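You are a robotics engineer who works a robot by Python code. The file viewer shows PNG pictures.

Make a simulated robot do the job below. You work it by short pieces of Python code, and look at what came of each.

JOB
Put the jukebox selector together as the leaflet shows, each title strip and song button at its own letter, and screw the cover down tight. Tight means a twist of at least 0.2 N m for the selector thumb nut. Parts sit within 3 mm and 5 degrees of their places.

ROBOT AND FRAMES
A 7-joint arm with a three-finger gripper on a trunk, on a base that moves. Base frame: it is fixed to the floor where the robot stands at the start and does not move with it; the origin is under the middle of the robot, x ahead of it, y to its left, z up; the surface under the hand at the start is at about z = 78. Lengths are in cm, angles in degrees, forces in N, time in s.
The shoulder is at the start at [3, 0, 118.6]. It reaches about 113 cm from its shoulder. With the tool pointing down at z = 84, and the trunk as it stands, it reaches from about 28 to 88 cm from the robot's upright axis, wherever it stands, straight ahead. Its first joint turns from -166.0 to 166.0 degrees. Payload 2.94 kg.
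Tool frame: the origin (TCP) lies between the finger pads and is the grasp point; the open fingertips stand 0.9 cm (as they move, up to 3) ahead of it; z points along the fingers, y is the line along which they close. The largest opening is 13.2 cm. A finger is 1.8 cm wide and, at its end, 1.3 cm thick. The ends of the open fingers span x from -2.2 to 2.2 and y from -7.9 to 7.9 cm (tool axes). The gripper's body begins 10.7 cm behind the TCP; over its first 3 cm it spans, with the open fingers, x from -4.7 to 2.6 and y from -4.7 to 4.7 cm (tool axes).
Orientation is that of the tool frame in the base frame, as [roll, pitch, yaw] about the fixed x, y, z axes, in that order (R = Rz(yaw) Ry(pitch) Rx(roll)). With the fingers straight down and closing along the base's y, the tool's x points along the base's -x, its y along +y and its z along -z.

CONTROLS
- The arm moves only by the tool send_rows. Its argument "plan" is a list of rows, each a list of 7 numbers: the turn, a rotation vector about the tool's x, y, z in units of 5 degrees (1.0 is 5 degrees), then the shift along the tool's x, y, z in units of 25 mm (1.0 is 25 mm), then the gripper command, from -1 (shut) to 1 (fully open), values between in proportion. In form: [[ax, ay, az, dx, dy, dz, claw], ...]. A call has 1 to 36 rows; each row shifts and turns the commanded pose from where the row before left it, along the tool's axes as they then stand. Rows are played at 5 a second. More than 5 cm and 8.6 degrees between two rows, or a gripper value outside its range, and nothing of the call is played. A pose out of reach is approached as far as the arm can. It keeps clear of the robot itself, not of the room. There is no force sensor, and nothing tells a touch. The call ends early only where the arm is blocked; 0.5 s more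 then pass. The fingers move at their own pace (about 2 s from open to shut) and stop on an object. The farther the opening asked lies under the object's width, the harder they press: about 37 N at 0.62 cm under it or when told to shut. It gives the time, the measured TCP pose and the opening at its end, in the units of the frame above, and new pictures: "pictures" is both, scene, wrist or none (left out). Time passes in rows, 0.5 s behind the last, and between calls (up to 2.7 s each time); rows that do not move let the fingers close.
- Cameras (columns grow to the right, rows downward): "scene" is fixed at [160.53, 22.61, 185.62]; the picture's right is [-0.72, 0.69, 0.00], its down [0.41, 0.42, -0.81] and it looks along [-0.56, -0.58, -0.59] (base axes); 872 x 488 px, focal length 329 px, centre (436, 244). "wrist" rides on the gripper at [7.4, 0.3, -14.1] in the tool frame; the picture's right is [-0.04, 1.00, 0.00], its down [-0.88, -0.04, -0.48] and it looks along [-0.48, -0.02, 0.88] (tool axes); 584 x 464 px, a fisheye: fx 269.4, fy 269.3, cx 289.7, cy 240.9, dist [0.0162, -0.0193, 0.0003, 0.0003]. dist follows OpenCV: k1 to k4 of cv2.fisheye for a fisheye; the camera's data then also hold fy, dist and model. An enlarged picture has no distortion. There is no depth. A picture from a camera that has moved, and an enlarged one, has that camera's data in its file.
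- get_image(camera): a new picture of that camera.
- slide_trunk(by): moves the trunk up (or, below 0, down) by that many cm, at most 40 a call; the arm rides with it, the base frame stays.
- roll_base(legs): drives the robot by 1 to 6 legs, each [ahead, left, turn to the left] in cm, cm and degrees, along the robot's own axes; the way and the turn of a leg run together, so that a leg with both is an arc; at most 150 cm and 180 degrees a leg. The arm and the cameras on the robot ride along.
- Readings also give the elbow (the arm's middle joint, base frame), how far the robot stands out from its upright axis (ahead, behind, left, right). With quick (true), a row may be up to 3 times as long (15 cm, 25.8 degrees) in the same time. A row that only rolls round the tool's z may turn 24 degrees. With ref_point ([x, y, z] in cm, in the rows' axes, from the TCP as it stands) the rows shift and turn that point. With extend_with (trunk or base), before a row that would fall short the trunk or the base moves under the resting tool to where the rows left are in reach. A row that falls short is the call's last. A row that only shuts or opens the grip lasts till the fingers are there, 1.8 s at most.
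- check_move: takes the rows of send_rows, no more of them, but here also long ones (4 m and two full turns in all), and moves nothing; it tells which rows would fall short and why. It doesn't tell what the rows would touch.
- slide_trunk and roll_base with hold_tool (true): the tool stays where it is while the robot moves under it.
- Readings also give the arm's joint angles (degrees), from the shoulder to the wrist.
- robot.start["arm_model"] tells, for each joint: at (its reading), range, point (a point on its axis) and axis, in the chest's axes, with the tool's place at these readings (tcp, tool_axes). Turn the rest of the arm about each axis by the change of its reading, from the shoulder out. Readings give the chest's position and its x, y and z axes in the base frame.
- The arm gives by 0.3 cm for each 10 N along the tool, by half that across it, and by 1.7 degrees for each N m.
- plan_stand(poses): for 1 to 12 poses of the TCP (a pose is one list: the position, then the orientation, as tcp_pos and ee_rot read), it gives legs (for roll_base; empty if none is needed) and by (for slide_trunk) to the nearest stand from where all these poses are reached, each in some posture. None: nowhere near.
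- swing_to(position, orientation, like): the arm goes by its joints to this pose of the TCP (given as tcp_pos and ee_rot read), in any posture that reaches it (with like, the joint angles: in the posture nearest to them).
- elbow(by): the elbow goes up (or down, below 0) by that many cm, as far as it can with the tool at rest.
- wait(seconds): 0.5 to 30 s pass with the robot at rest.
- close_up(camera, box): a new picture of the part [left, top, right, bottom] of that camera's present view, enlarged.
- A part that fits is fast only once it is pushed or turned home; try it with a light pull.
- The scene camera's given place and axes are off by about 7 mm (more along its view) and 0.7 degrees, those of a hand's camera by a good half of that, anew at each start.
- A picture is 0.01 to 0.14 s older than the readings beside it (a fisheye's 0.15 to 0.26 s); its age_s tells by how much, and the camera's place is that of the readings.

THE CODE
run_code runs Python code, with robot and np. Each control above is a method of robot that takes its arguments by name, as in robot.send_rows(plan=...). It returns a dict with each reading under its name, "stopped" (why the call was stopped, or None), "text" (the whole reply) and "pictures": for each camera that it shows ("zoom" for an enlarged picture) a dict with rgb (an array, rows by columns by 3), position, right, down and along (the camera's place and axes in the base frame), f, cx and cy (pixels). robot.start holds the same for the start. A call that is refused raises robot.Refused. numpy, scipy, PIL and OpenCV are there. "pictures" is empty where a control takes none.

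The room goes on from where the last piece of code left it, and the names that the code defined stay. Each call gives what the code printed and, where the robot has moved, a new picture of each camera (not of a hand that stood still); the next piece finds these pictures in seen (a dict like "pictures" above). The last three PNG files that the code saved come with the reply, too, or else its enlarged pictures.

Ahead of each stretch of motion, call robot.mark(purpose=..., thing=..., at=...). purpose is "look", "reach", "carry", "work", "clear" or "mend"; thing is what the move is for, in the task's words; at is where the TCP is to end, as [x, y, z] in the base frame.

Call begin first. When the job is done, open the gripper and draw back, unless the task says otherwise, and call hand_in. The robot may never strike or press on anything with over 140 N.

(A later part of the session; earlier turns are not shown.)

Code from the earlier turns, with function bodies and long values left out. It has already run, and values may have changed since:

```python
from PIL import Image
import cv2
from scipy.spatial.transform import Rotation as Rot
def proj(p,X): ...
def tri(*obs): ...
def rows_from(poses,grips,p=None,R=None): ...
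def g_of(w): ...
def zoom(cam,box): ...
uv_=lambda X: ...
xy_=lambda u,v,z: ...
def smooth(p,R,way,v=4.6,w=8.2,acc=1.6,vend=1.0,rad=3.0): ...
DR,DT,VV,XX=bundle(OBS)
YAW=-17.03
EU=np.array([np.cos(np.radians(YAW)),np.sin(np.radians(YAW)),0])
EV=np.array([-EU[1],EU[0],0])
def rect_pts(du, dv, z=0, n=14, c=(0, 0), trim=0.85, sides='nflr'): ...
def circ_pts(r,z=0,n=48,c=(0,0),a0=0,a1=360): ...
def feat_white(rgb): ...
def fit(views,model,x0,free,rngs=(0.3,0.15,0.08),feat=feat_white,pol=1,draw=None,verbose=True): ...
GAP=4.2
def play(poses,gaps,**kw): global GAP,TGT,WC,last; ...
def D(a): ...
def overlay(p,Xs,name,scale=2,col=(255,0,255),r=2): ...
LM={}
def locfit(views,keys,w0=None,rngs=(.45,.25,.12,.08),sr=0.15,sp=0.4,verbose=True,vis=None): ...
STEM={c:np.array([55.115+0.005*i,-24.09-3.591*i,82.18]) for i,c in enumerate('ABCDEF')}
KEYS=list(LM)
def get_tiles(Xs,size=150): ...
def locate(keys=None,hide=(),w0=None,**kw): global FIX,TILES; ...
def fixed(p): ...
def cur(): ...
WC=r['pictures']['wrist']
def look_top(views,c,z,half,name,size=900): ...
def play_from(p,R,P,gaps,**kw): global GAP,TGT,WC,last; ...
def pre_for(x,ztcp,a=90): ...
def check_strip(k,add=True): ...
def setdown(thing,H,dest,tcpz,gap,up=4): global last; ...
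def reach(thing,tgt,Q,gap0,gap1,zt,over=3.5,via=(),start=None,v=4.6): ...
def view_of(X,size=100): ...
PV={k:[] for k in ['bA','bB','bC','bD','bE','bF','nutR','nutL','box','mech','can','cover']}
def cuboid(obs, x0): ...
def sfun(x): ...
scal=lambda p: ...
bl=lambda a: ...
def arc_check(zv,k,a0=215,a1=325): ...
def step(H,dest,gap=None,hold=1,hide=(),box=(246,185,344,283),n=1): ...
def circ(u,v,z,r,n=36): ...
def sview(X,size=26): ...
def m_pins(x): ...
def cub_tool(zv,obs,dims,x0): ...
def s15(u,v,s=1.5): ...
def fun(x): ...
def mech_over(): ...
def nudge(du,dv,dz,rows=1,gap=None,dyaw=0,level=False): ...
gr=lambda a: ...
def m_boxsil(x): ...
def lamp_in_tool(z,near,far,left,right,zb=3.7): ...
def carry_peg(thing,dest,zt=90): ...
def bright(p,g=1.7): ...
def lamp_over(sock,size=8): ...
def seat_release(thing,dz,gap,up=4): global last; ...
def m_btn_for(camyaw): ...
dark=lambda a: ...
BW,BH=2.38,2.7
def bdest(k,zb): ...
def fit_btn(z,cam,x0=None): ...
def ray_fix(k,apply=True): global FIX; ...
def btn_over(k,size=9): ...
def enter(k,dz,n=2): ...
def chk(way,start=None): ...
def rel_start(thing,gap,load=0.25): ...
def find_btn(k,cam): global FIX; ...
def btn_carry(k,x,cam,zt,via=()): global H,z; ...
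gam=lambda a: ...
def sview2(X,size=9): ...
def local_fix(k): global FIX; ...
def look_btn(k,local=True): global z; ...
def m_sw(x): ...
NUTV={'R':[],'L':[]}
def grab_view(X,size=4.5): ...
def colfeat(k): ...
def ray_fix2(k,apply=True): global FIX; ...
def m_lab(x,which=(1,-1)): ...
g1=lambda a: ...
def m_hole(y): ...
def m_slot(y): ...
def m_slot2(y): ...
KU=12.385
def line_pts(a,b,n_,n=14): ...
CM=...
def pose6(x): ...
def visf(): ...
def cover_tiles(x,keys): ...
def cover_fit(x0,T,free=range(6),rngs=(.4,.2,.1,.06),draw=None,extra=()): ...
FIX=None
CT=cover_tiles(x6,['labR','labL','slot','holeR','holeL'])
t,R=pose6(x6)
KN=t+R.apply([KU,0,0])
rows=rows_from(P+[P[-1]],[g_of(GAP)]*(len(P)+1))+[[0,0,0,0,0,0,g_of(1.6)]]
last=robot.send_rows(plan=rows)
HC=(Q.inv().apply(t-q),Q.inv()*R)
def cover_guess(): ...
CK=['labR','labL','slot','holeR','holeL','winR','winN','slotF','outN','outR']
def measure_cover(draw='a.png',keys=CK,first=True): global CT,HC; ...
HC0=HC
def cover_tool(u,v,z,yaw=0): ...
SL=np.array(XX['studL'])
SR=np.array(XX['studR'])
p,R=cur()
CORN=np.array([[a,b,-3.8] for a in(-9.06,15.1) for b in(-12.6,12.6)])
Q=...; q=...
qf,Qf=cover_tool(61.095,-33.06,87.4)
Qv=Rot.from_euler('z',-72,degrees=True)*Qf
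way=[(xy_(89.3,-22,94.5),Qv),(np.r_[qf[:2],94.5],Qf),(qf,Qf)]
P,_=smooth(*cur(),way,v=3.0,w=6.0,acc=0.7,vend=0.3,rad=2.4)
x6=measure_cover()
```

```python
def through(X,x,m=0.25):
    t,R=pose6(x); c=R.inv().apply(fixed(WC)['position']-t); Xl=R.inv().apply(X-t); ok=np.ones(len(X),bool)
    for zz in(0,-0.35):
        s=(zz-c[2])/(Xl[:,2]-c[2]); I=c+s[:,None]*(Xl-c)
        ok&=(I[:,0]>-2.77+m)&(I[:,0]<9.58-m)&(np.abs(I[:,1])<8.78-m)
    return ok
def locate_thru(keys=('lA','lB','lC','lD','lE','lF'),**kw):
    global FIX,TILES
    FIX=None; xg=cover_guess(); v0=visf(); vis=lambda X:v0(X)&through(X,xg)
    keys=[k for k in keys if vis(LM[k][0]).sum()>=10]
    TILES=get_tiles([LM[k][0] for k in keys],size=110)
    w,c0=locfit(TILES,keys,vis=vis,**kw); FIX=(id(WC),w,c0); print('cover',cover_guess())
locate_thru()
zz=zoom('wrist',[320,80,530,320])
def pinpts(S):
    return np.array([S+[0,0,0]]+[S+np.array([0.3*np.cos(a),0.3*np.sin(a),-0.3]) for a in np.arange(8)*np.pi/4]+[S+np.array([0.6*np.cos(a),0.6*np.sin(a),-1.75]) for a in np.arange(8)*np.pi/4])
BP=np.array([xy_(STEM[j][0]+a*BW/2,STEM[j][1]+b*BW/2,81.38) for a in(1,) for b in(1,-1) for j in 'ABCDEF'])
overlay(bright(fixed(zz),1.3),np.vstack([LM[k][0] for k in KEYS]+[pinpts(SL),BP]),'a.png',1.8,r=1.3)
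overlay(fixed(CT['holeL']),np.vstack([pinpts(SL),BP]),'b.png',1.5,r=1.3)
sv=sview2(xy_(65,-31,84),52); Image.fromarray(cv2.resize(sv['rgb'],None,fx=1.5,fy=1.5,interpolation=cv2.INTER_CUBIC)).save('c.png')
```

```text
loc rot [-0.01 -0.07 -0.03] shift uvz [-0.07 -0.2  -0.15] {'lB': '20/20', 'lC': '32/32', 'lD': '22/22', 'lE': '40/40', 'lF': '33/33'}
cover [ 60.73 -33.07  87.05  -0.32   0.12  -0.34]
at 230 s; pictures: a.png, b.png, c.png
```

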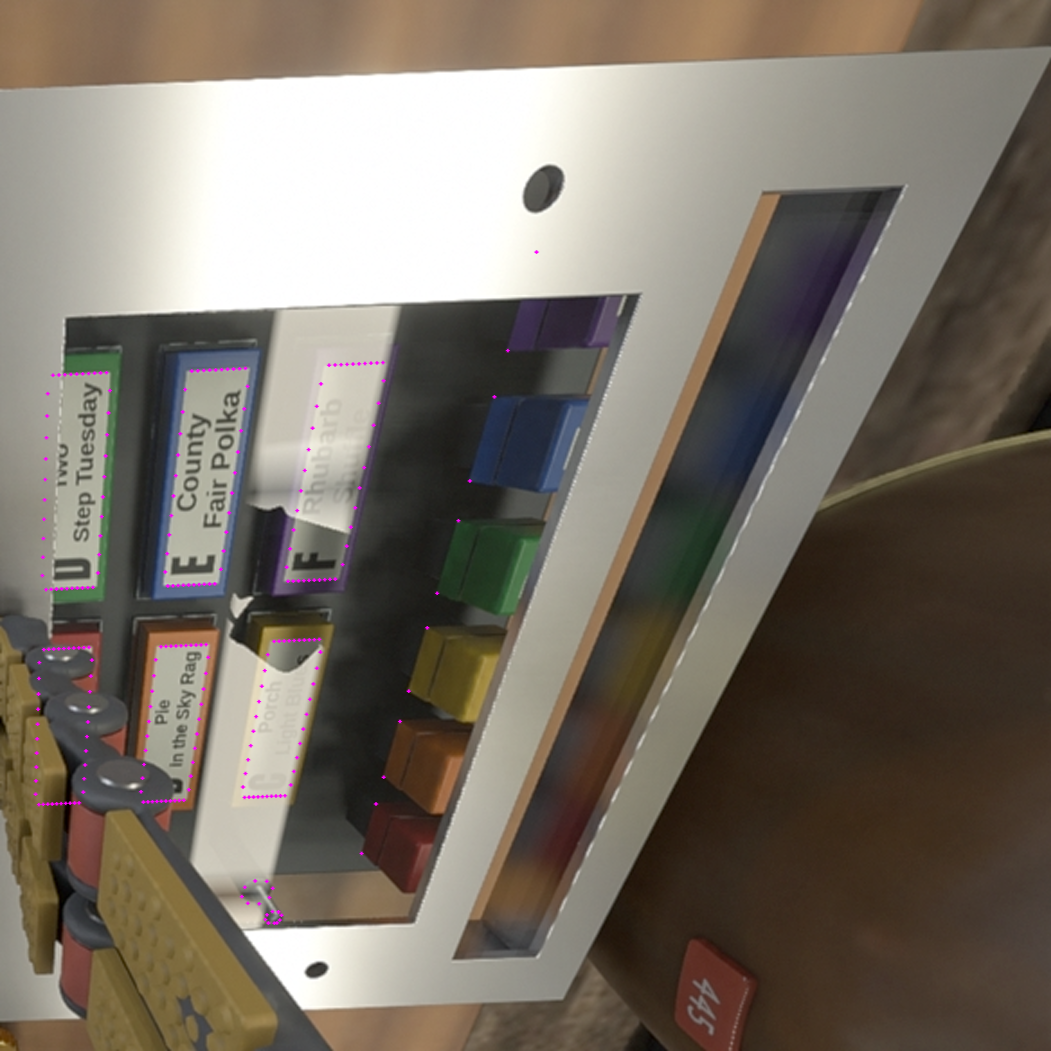

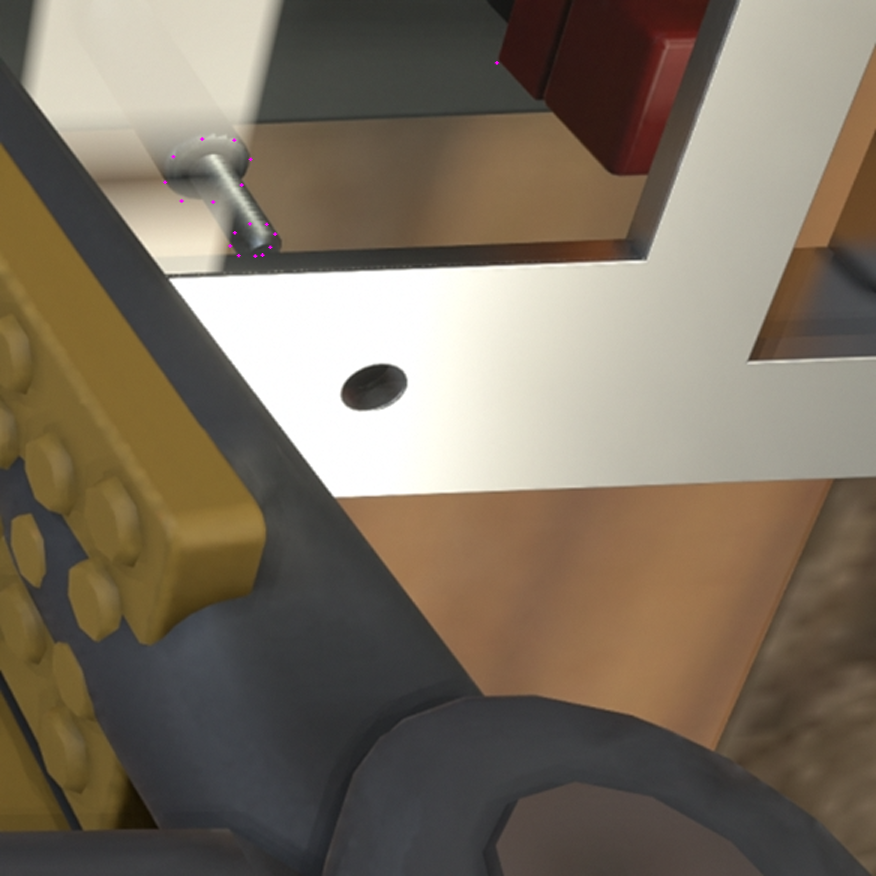

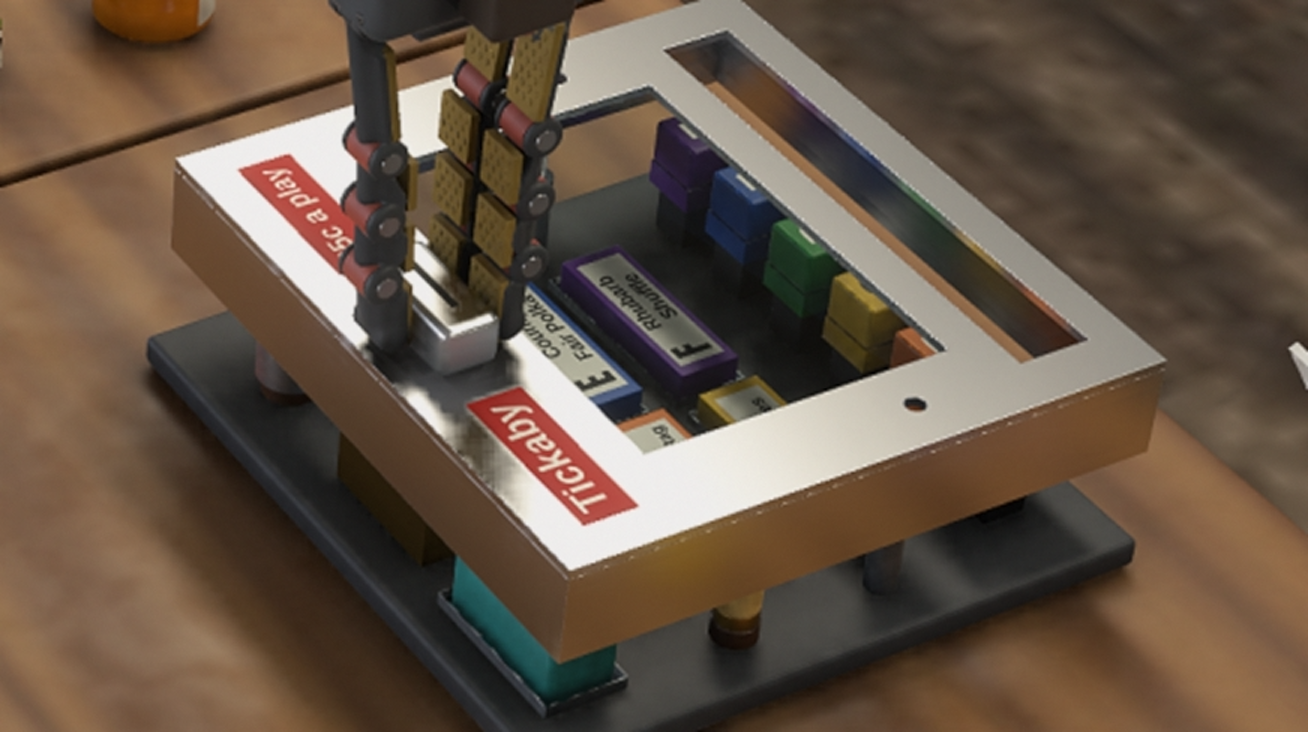

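```python
def scene_check(draw='a.png'):
    x=cover_guess(); t,R=pose6(x)
    V=[sview2(t+R.apply([8,8,0]),26),sview2(t+R.apply([-4,6,0]),26)]
    P=np.vstack([CM['labL'][0],CM['holeL'][0]]);N=np.vstack([CM['labL'][1],CM['holeL'][1]])
    a,b=rect_pts(2.85,20.9,c=(-6.0,0),sides='fl'); P=np.vstack([P,a]);N=np.vstack([N,b])
    def m(y): t,R=pose6(y); return t+R.apply(P),R.apply(N)
    y=fit(V,m,x,[0,1,3],feat=lambda a:a.astype(np.float32),pol=0,rngs=(.25,.12,.07),draw=draw,verbose=False)
    print('scene minus wrist (z fixed)',(y-x)[[0,1,3]])
    return y
y=scene_check()
# the scene camera's own bias, on the fixed strip label F seen through the glass
sv=sview2(xy_(60.5,-37,80.6),26); X,N,_=LM['lF']
b=fit([sv],lambda y:(X+y[0]*EU+y[1]*EV,N),[0,0],[0,1],feat=feat_white,pol=1,rngs=(.25,.12,.07),draw='b.png')
```

```text
scene minus wrist (z fixed) [-0.13 -0.12 -0.38]
fit [0.06 0.06] med res 0.18 inl 40 / 40
at 230 s; pictures: a.png, b.png
```

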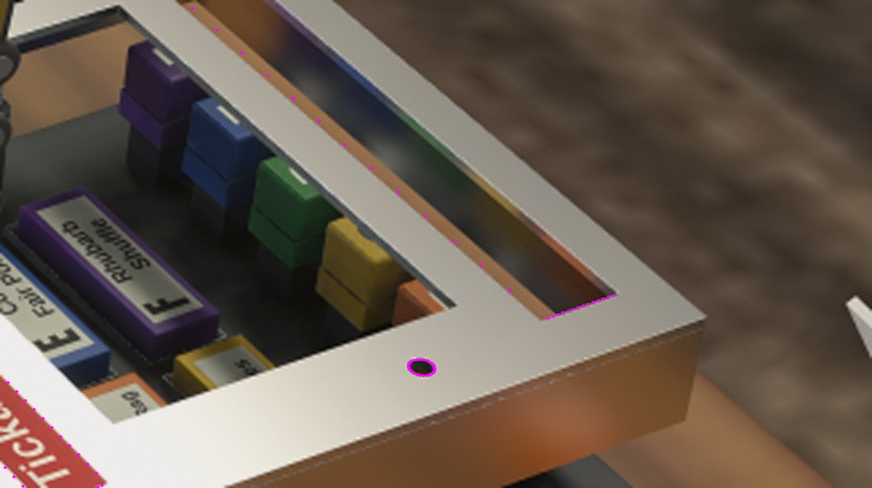

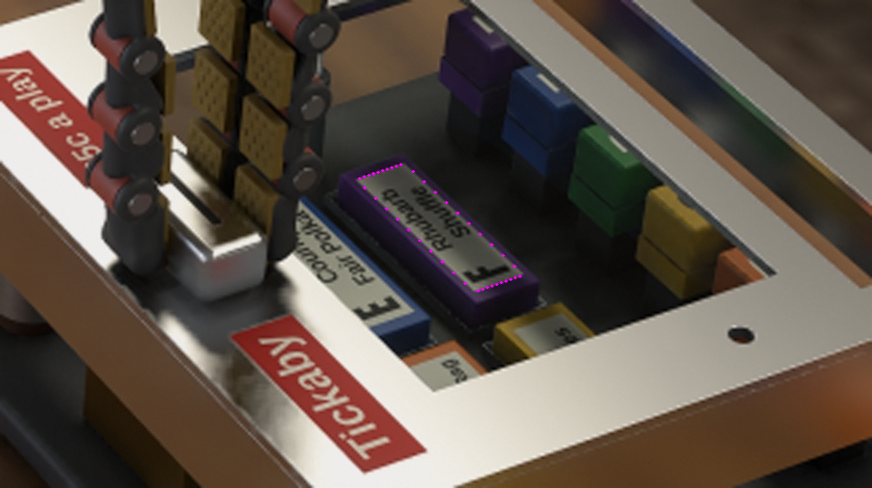

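```python
def side_view(p,S,z0,z1,half,ppc=120):
    # vertical plane through S, square to the camera's azimuth
    a=S-p['position']; a[2]=0; a/=np.linalg.norm(a); e=np.cross(a,[0,0,1.])
    xs_=np.arange(-half,half,1/ppc); zs=np.arange(z1,z0,-1/ppc)
    X=np.r_[S[:2],0]+xs_[None,:,None]*e+zs[:,None,None]*np.array([0,0,1.])
    m=proj(p,X).astype(np.float32); im=cv2.remap(np.ascontiguousarray(p['rgb']),m[...,0],m[...,1],cv2.INTER_CUBIC)
    im=(255*(im/255.)**0.7).astype(np.uint8)
    for xx in(-.6,-.3,0,.3,.6): im[::8,int((xx+half)*ppc)]=(255,0,255)
    return im,e
wv=fixed(CT['holeL']); im1,e1=side_view(wv,SL,79,88.5,1.4,100)
sv=sview2(xy_(61.09,-22.38,83.5),26); im2,e2=side_view(sv,SL,79,88.5,1.4,100)
Image.fromarray(np.hstack([im1,im2])).save('a.png'); print(uv_(e1),uv_(e2))
```

```text
[ 0.83  0.55 -0.  ] [-0.73  0.69  0.  ]
at 230 s; pictures: a.png
```

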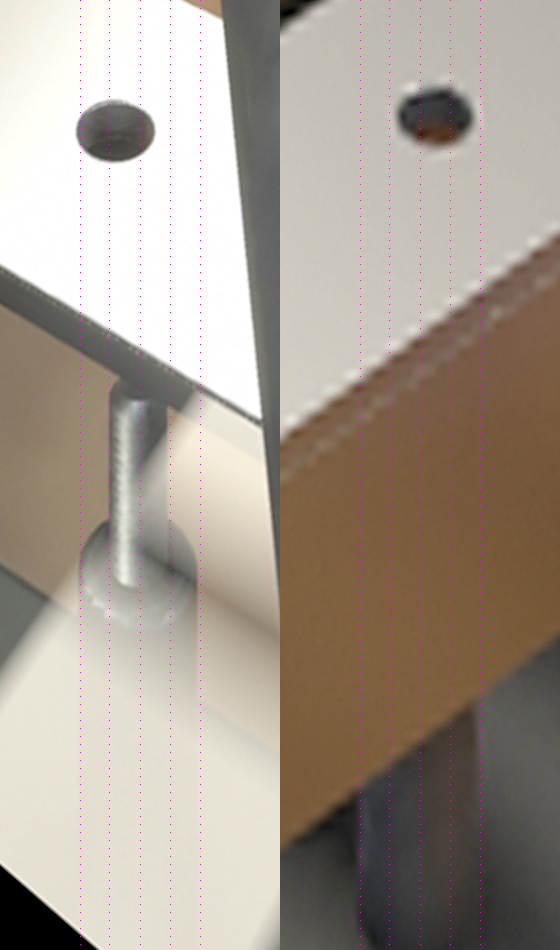

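```python
qf,Qf=cover_tool(61.07,-33.06,85.25)
P,_=smooth(*cur(),[(qf,Qf)],v=0.8,vend=0.2)
play(P+[P[-1]],1.6)
FIX=None; x6=measure_cover(first=False,draw=None); locate_thru()
def studs_view():
    global SV3
    wl=view_of(SL,80); wr=view_of(SR,80); sv=sview2(xy_(61.09,-22.38,83.5),26); SV3=(wl,wr,sv)
    ims=[side_view(wl,SL,80.5,86.5,1.4,130),side_view(wr,SR,80.5,86.5,1.4,130),side_view(sv,SL,80.5,86.5,1.4,130)]
    Image.fromarray(np.hstack([i[0] for i in ims])).save('a.png'); print([uv_(i[1]) for i in ims])
studs_view()
```

```text
t 231.7 uvz [ 73.44 -32.88  88.59] err cam [-0.01  0.19  0.04] read [0.19 0.01 0.22] rerr [0.13 0.36 0.28] [0.09 0.38 0.25] gap 2.43 stopped None j [32.9, 20.0, 38.2, 88.3, -1.1, 34.6, -105.4]
cover [ 61.03 -32.94  85.38   0.29   0.02   0.39] {'labR': (56, 0.29), 'labL': (56, 0.19), 'slot': (24, 0.25), 'holeR': (24, 1.53), 'holeL': (24, 0.89), 'winR': (24, 1.55), 'winN': (24, 0.71), 'slotF': (24, 1.11), 'outN': (24, 0.4), 'outR': (23, 1.5)}
in tool [-0.08 12.31  3.56] [ 1.15 -0.22  0.27]
loc rot [-0.07 -0.09 -0.14] shift uvz [-0.11 -0.16  0.03] {'lB': '18/18', 'lC': '39/40', 'lD': '29/29', 'lE': '35/35', 'lF': '40/40'}
cover [ 60.97 -33.08  85.37   0.15  -0.03   0.28]
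[array([ 0.82,  0.57, -0.  ]), array([-0.22,  0.98, -0.  ]), array([-0.73,  0.69,  0.  ])]
at 232 s; pictures: scene, wrist, a.png
```

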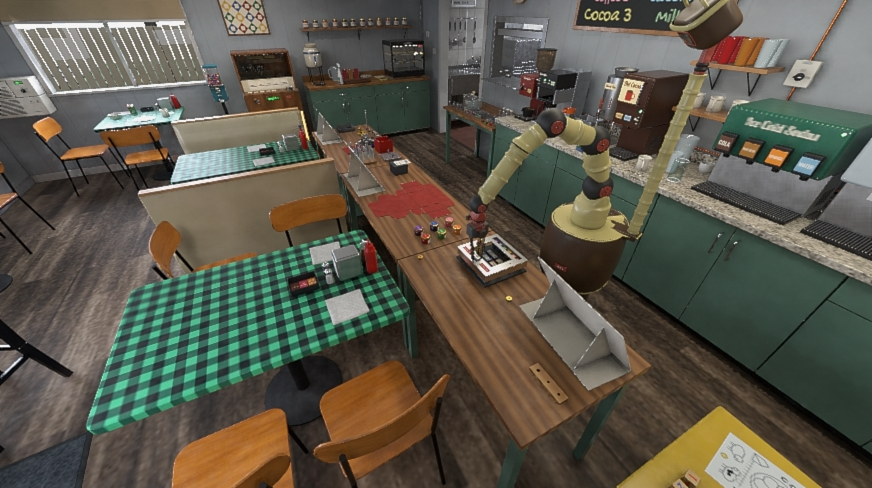

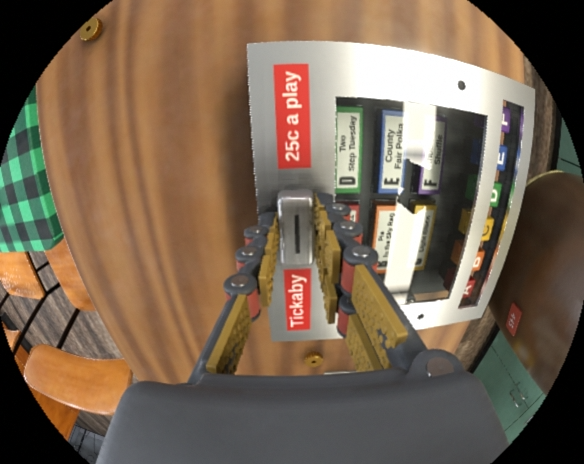

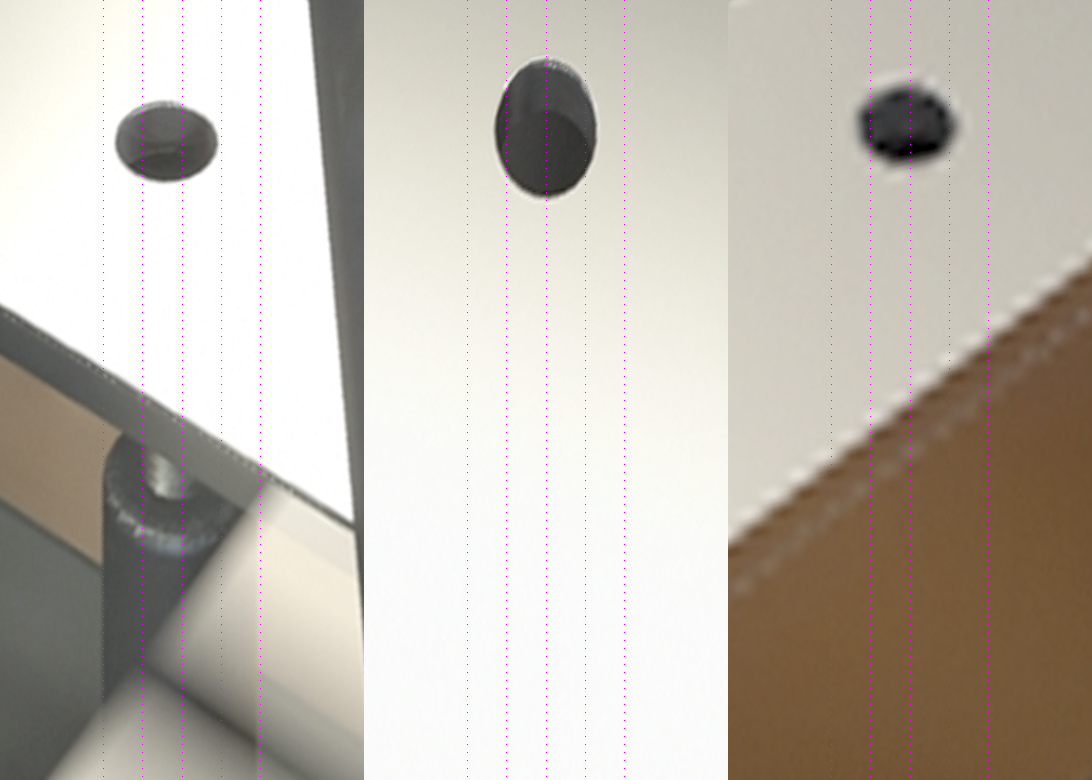

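```python
p,R=cur(); q=p+0.11*EU+0.035*EV
Q=Rot.from_rotvec(-0.15*EV,degrees=True)*R
q=q+R.apply(HC[0])-Q.apply(HC[0])
P=[(q,Q),(q-[0,0,0.3],Q),(q-[0,0,0.65],Q),(q-[0,0,1.0],Q)]
play(P+[P[-1]],1.6)
FIX=None; x6=measure_cover(first=True,draw=None); locate_thru(); studs_view()
```

```text
t 233.1 uvz [ 73.45 -32.71  87.7 ] err cam [-0.02  0.31  0.05] read [0.21 0.18 0.13] rerr [0.03 0.09 0.21] [-0.01  0.27  0.11] gap 2.43 stopped None j [32.7, 20.7, 38.6, 88.1, -1.1, 33.7, -105.1]
cover [ 61.06 -32.78  84.45   0.35  -0.04   0.22] {'labR': (56, 0.21), 'labL': (56, 0.14), 'slot': (24, 0.18)}
cover [ 61.06 -32.78  84.44   0.36  -0.02   0.21] {'labR': (56, 0.24), 'labL': (56, 0.19), 'slot': (24, 0.22), 'holeR': (21, 1.34), 'holeL': (19, 0.92), 'winR': (24, 1.26), 'winN': (24, 0.6), 'slotF': (24, 0.84), 'outN': (24, 0.54), 'outR': (22, 1.73)}
in tool [-0.08 12.31  3.56] [ 1.18 -0.23  0.27]
loc rot [-0.05 -0.07 -0.14] shift uvz [-0.02 -0.17 -0.08] {'lB': '16/16', 'lC': '39/39', 'lD': '40/40', 'lE': '31/31', 'lF': '38/38'}
cover [ 61.08 -32.92  84.34   0.21  -0.04   0.13]
[array([ 0.82,  0.58, -0.  ]), array([-0.23,  0.97, -0.  ]), array([-0.73,  0.69,  0.  ])]
at 233 s; pictures: scene, wrist, a.png
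```

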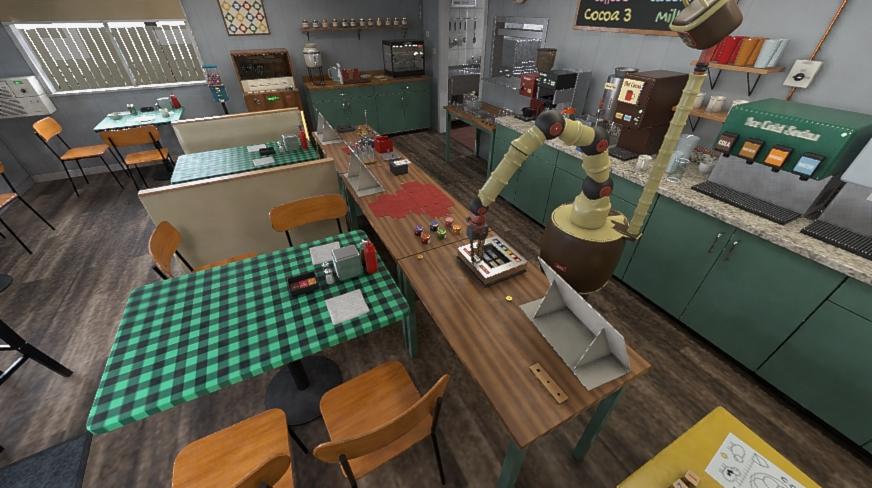

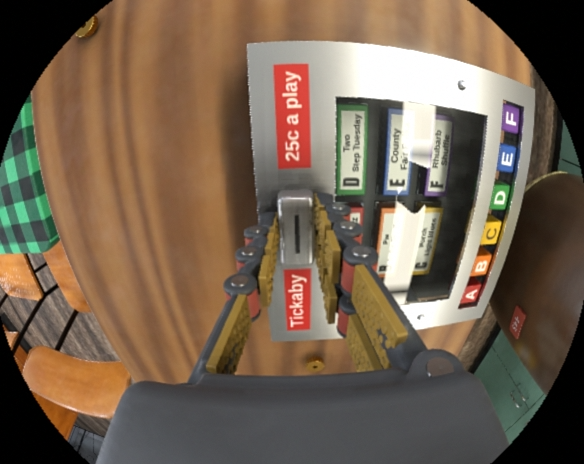

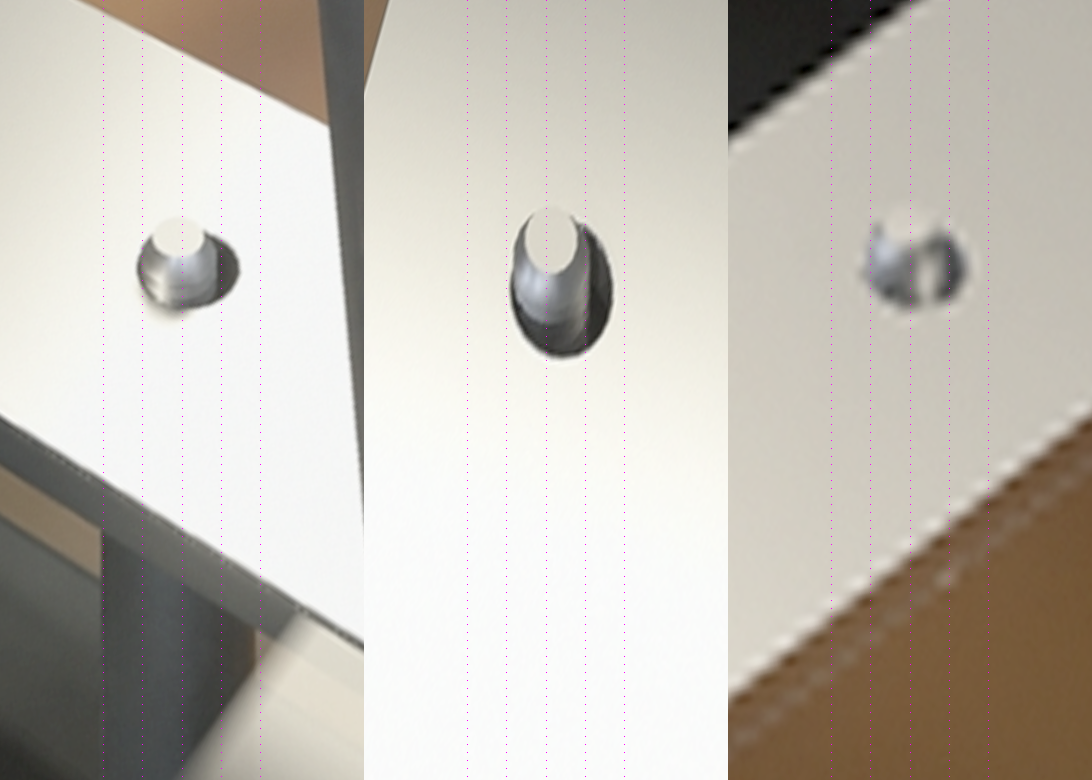

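```python
p,R=cur(); q=p-0.1*EV
P=[(q-[0,0,0.3],R),(q-[0,0,0.7],R),(q-[0,0,1.05],R),(q-[0,0,1.3],R)]
play(P+[P[-1]],1.6)
FIX=None; x6=measure_cover(first=True,draw=None); locate_thru(); studs_view()
sv=sview2(xy_(65,-31,82),52); Image.fromarray(cv2.resize(sv['rgb'],None,fx=1.5,fy=1.5,interpolation=cv2.INTER_CUBIC)).save('c.png')
```

```text
t 234.1 uvz [ 73.5  -32.83  86.61] err cam [0.03 0.15 0.3 ] read [ 0.24 -0.11  0.43] rerr [0.08 0.05 0.03] [0.14 0.01 0.05] gap 2.43 stopped None j [32.8, 21.9, 39.0, 87.4, -1.0, 32.8, -105.4]
cover [ 61.11 -32.87  83.35   0.25  -0.02   0.16] {'labR': (56, 0.24), 'labL': (56, 0.1), 'slot': (24, 0.13)}
cover [ 61.11 -32.87  83.34   0.24   0.04   0.18] {'labR': (56, 0.3), 'labL': (56, 0.22), 'slot': (24, 0.35), 'holeR': (17, 1.05), 'holeL': (18, 1.38), 'winR': (24, 1.37), 'winN': (24, 0.55), 'slotF': (24, 0.48), 'outN': (24, 1.24), 'outR': (23, 1.12)}
in tool [-0.08 12.31  3.57] [ 1.2  -0.26  0.27]
loc rot [-0.02 -0.1  -0.06] shift uvz [-0.09 -0.21 -0.05] {'lB': '20/20', 'lC': '40/40', 'lD': '40/40', 'lE': '30/30', 'lF': '40/40'}
cover [ 61.05 -33.06  83.27   0.18   0.05   0.07]
[array([ 0.82,  0.57, -0.  ]), array([-0.22,  0.98, -0.  ]), array([-0.73,  0.69,  0.  ])]
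at 234 s; pictures: scene, wrist, a.png, c.png
```

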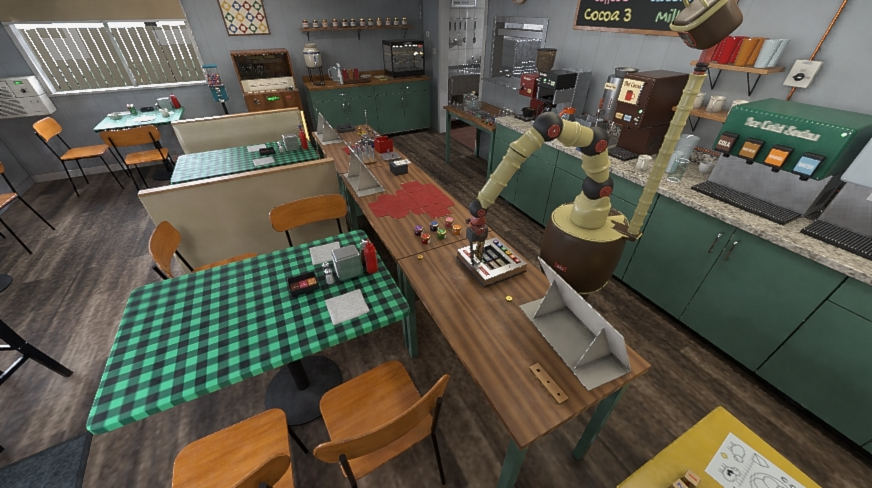

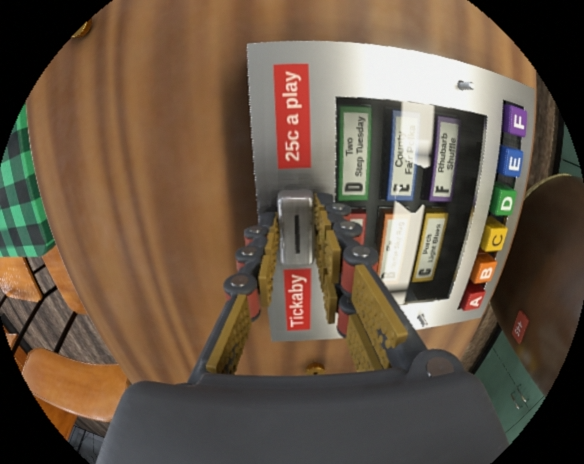

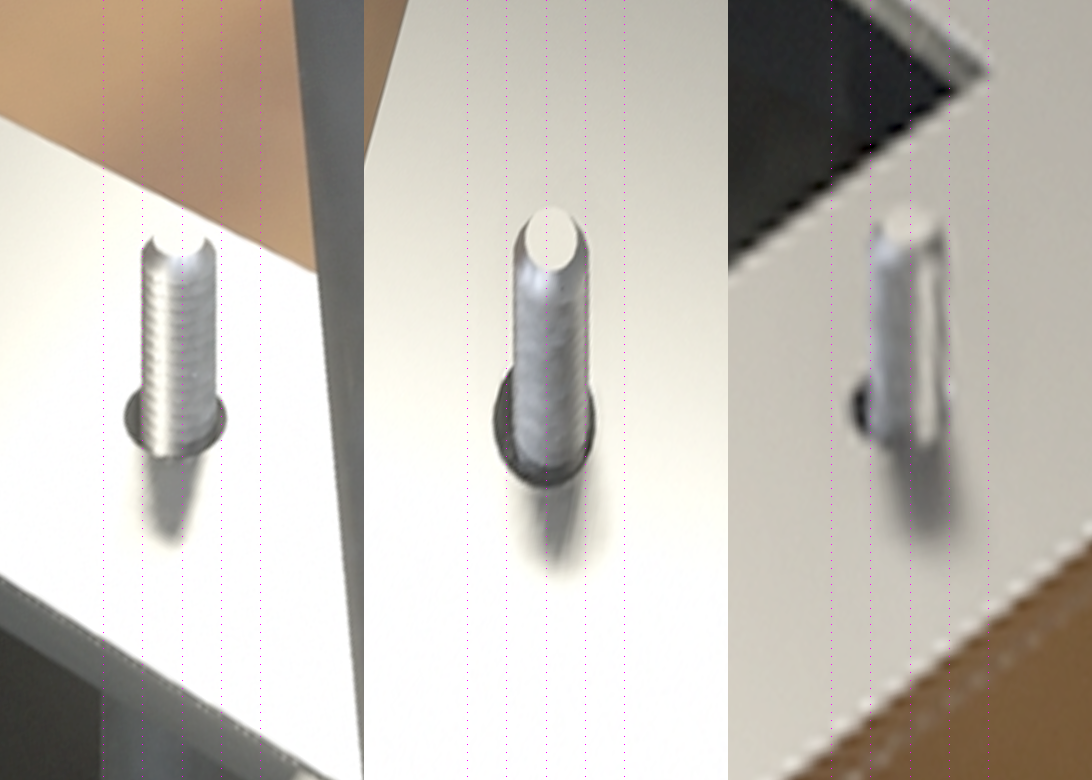

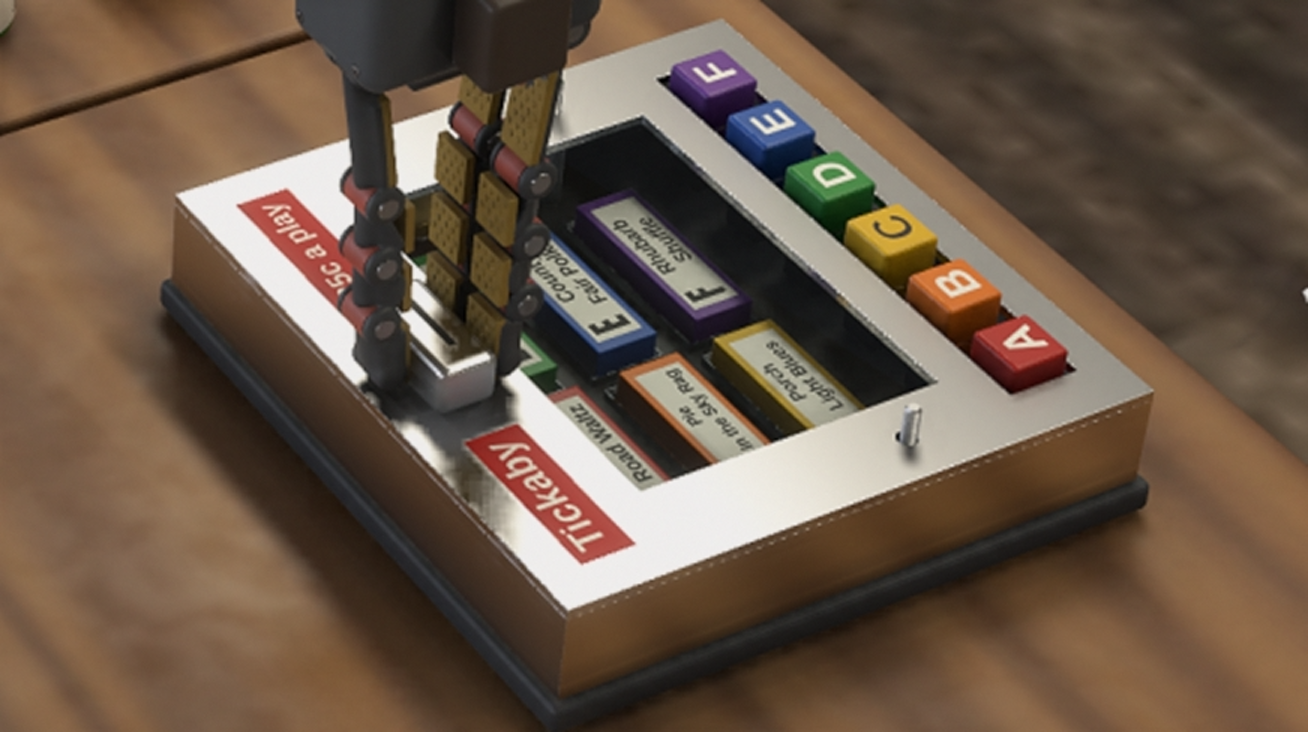

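```python
x_cov=cover_guess()
sL=sview2(xy_(71.8,-10,78.8),9); sR=sview2(xy_(93.5,-53.5,78.8),9)
print(len(NUTV['L']),len(NUTV['R']),[k for k in PV])
ims=[cv2.resize(v['rgb'],(400,400),interpolation=cv2.INTER_AREA) for v in NUTV['L']+NUTV['R']]
Image.fromarray(np.vstack([np.hstack(ims[:3]),np.hstack(ims[3:6])])).save('a.png')
Image.fromarray(np.hstack([sL['rgb'],sR['rgb']])).save('b.png')
pv=[]
for k in('nutL','nutR'):
    v=PV[k] if isinstance(PV[k],list) else [PV[k]]
    for q in v: print(k,uv_(q['position']),q['f']); pv.append(q['rgb'])
Image.fromarray(np.hstack(pv[:4])).save('c.png')
```

```text
2 4 ['bA', 'bB', 'bC', 'bD', 'bE', 'bF', 'nutR', 'nutL', 'box', 'mech', 'can', 'cover']
nutL [ 81.12 -22.55  96.16] 1148.8
nutL [ 73.91 -33.21  99.77] 1310.9
nutR [ 85.81 -48.85  96.25] 575.0
at 234 s; pictures: a.png, b.png, c.png
```

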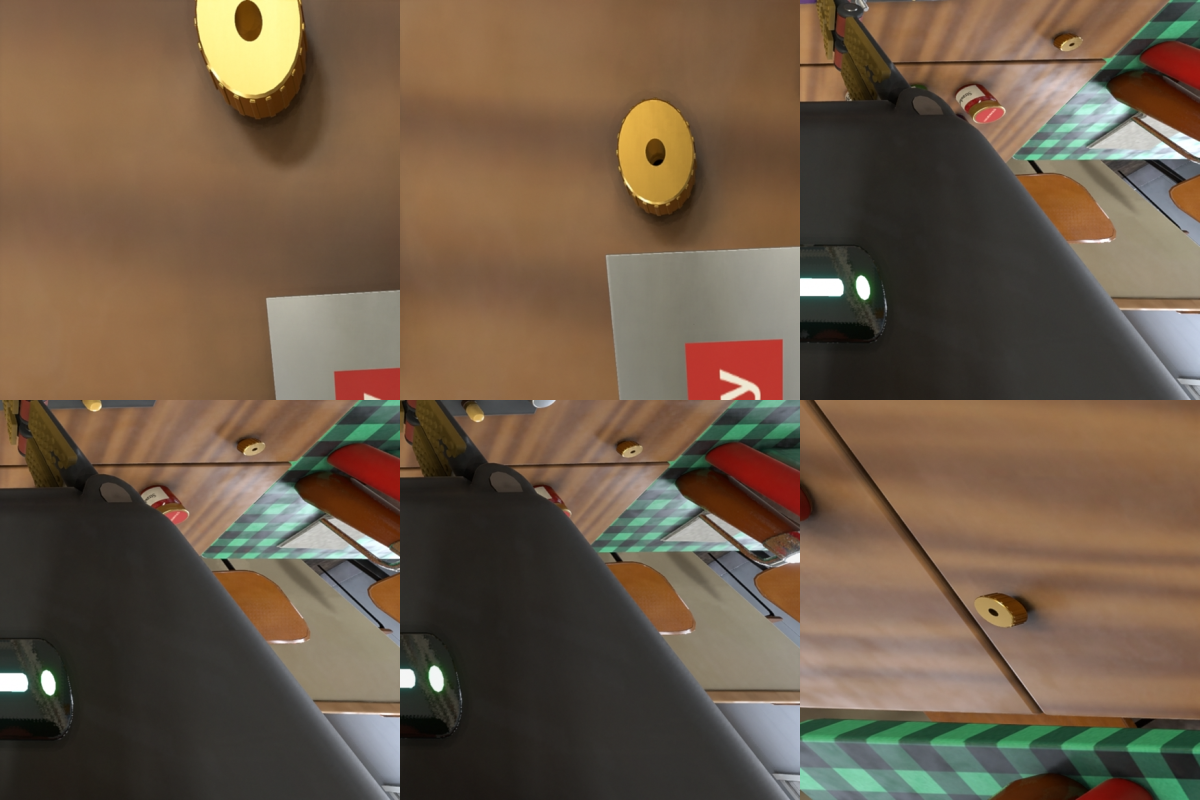

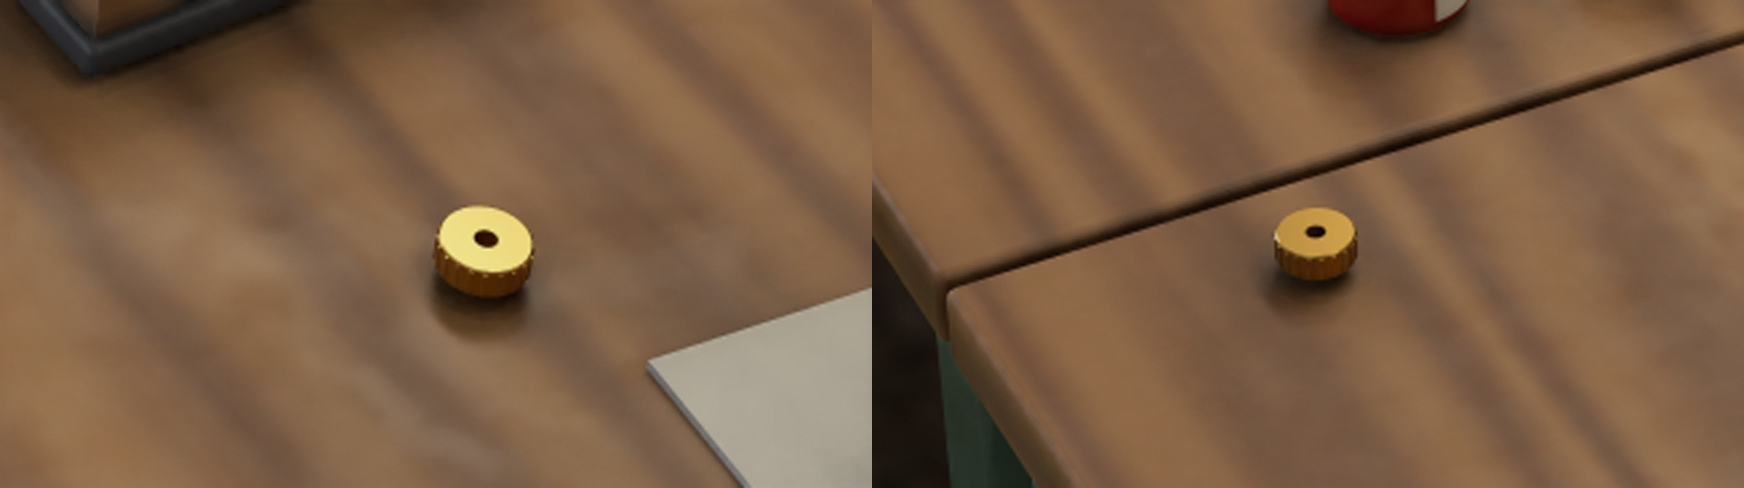

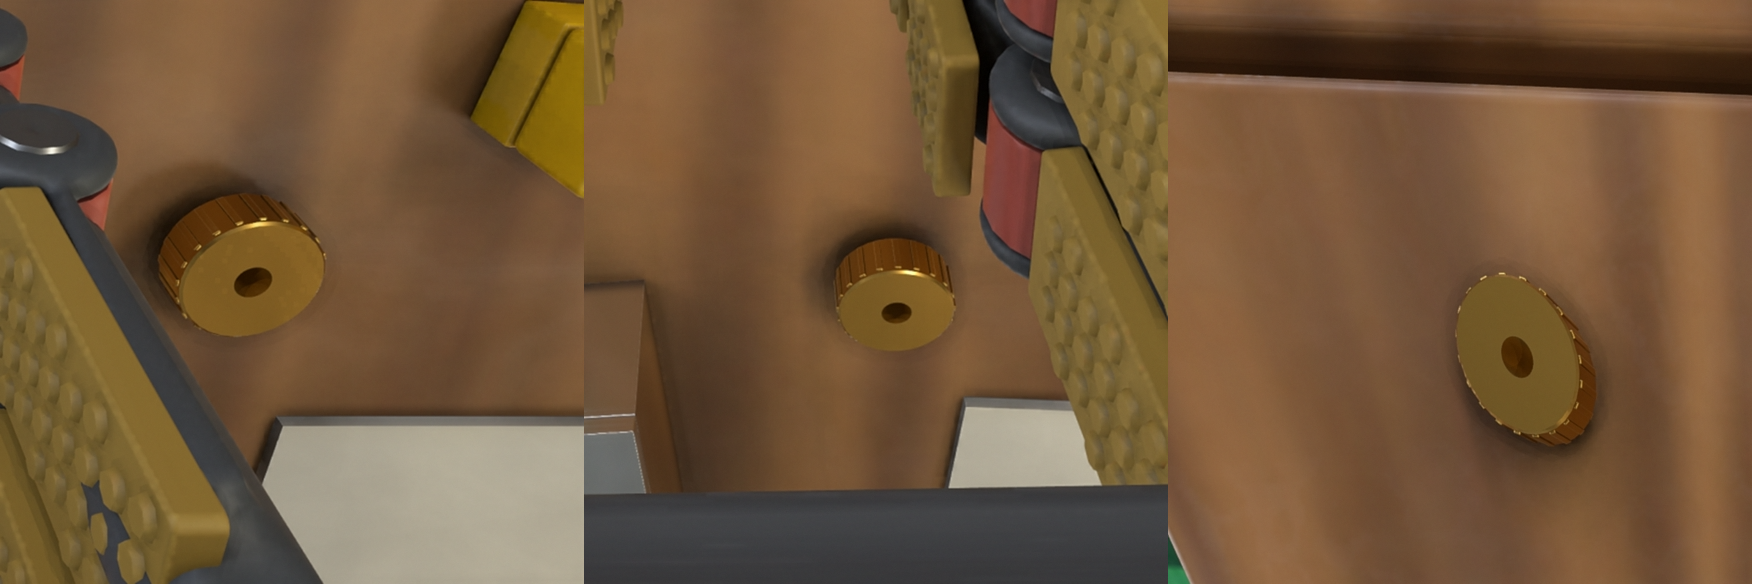

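```python
a,b=PV['nutL']
XL,res=tri((sL,486,239),(a,253,282),(b,896-584,313),(NUTV['L'][1],(655-400)*1.46,152*1.46)); print(uv_(XL),res)
c=PV['nutR'][0] if isinstance(PV['nutR'],list) else PV['nutR']
XR,res=tri((sR,1315-872,232),(c,1517-1168,357),(NUTV['R'][3],(994-800)*1.46,(612-400)*1.46),(NUTV['R'][0],(1071-800)*1.46,43*1.46)); print(uv_(XR),res)
def grid_side(p,S):
    im,e=side_view(p,S,77,81,2,150)
    for zz in np.arange(77.5,81,0.5): im[int((81-zz)*150),::10]=(0,255,255)
    return im
Image.fromarray(np.hstack([grid_side(a,XL),grid_side(b,XL),grid_side(NUTV['R'][0],XR)])).save('a.png')
look_top([a,b,NUTV['L'][1]],uv_(XL),XL[2],2,'b.png',size=600)
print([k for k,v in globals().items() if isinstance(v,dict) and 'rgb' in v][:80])
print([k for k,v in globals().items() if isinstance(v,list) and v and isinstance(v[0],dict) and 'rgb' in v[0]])
```

```text
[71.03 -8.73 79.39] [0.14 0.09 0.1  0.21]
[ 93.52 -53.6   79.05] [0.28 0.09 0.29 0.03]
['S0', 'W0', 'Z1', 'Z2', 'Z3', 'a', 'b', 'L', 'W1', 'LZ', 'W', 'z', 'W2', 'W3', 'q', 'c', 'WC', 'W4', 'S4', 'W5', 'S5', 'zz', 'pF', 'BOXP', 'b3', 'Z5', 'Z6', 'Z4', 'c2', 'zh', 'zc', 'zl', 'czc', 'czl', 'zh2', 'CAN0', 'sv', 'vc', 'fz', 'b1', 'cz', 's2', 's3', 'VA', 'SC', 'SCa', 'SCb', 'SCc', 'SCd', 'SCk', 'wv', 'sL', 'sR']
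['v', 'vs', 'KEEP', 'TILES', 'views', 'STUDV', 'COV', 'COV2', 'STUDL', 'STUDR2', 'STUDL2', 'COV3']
at 234 s; pictures: a.png, b.png
```

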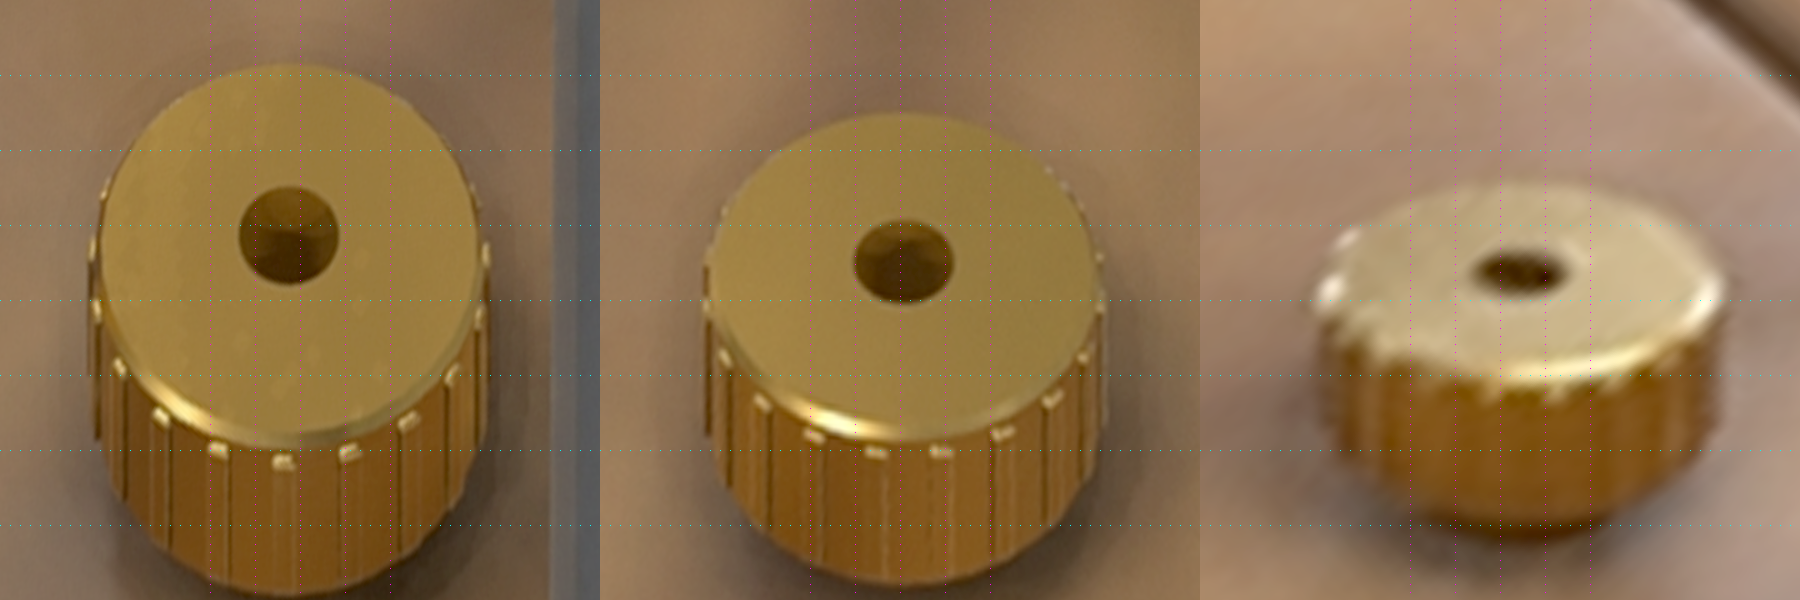

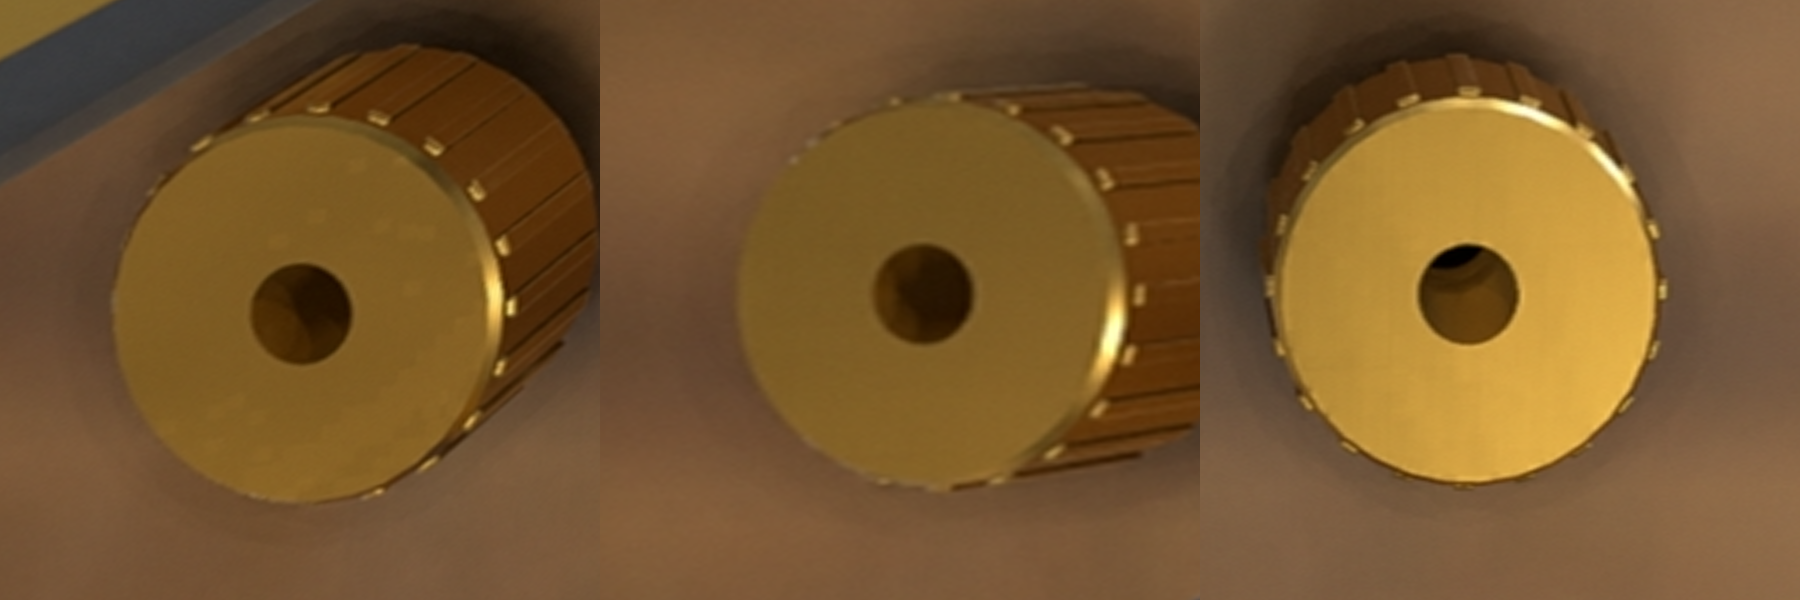

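```python
names=['Z1','Z2','Z3','L','LZ','Z4','Z5','Z6']
ims=[cv2.resize(globals()[n]['rgb'],(480,480),interpolation=cv2.INTER_AREA) for n in names]
Image.fromarray(np.vstack([np.hstack(ims[:4]),np.hstack(ims[4:])])).save('a.png')
import os; print(sorted(os.listdir('.'))[:60])
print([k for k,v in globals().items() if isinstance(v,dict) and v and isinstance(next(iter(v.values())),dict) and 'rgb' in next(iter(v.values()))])
```

```text
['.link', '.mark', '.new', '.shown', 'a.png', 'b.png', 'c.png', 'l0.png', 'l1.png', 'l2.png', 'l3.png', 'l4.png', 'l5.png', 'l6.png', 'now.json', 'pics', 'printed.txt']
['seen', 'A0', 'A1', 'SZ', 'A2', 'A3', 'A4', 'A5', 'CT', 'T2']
at 234 s; pictures: a.png
```

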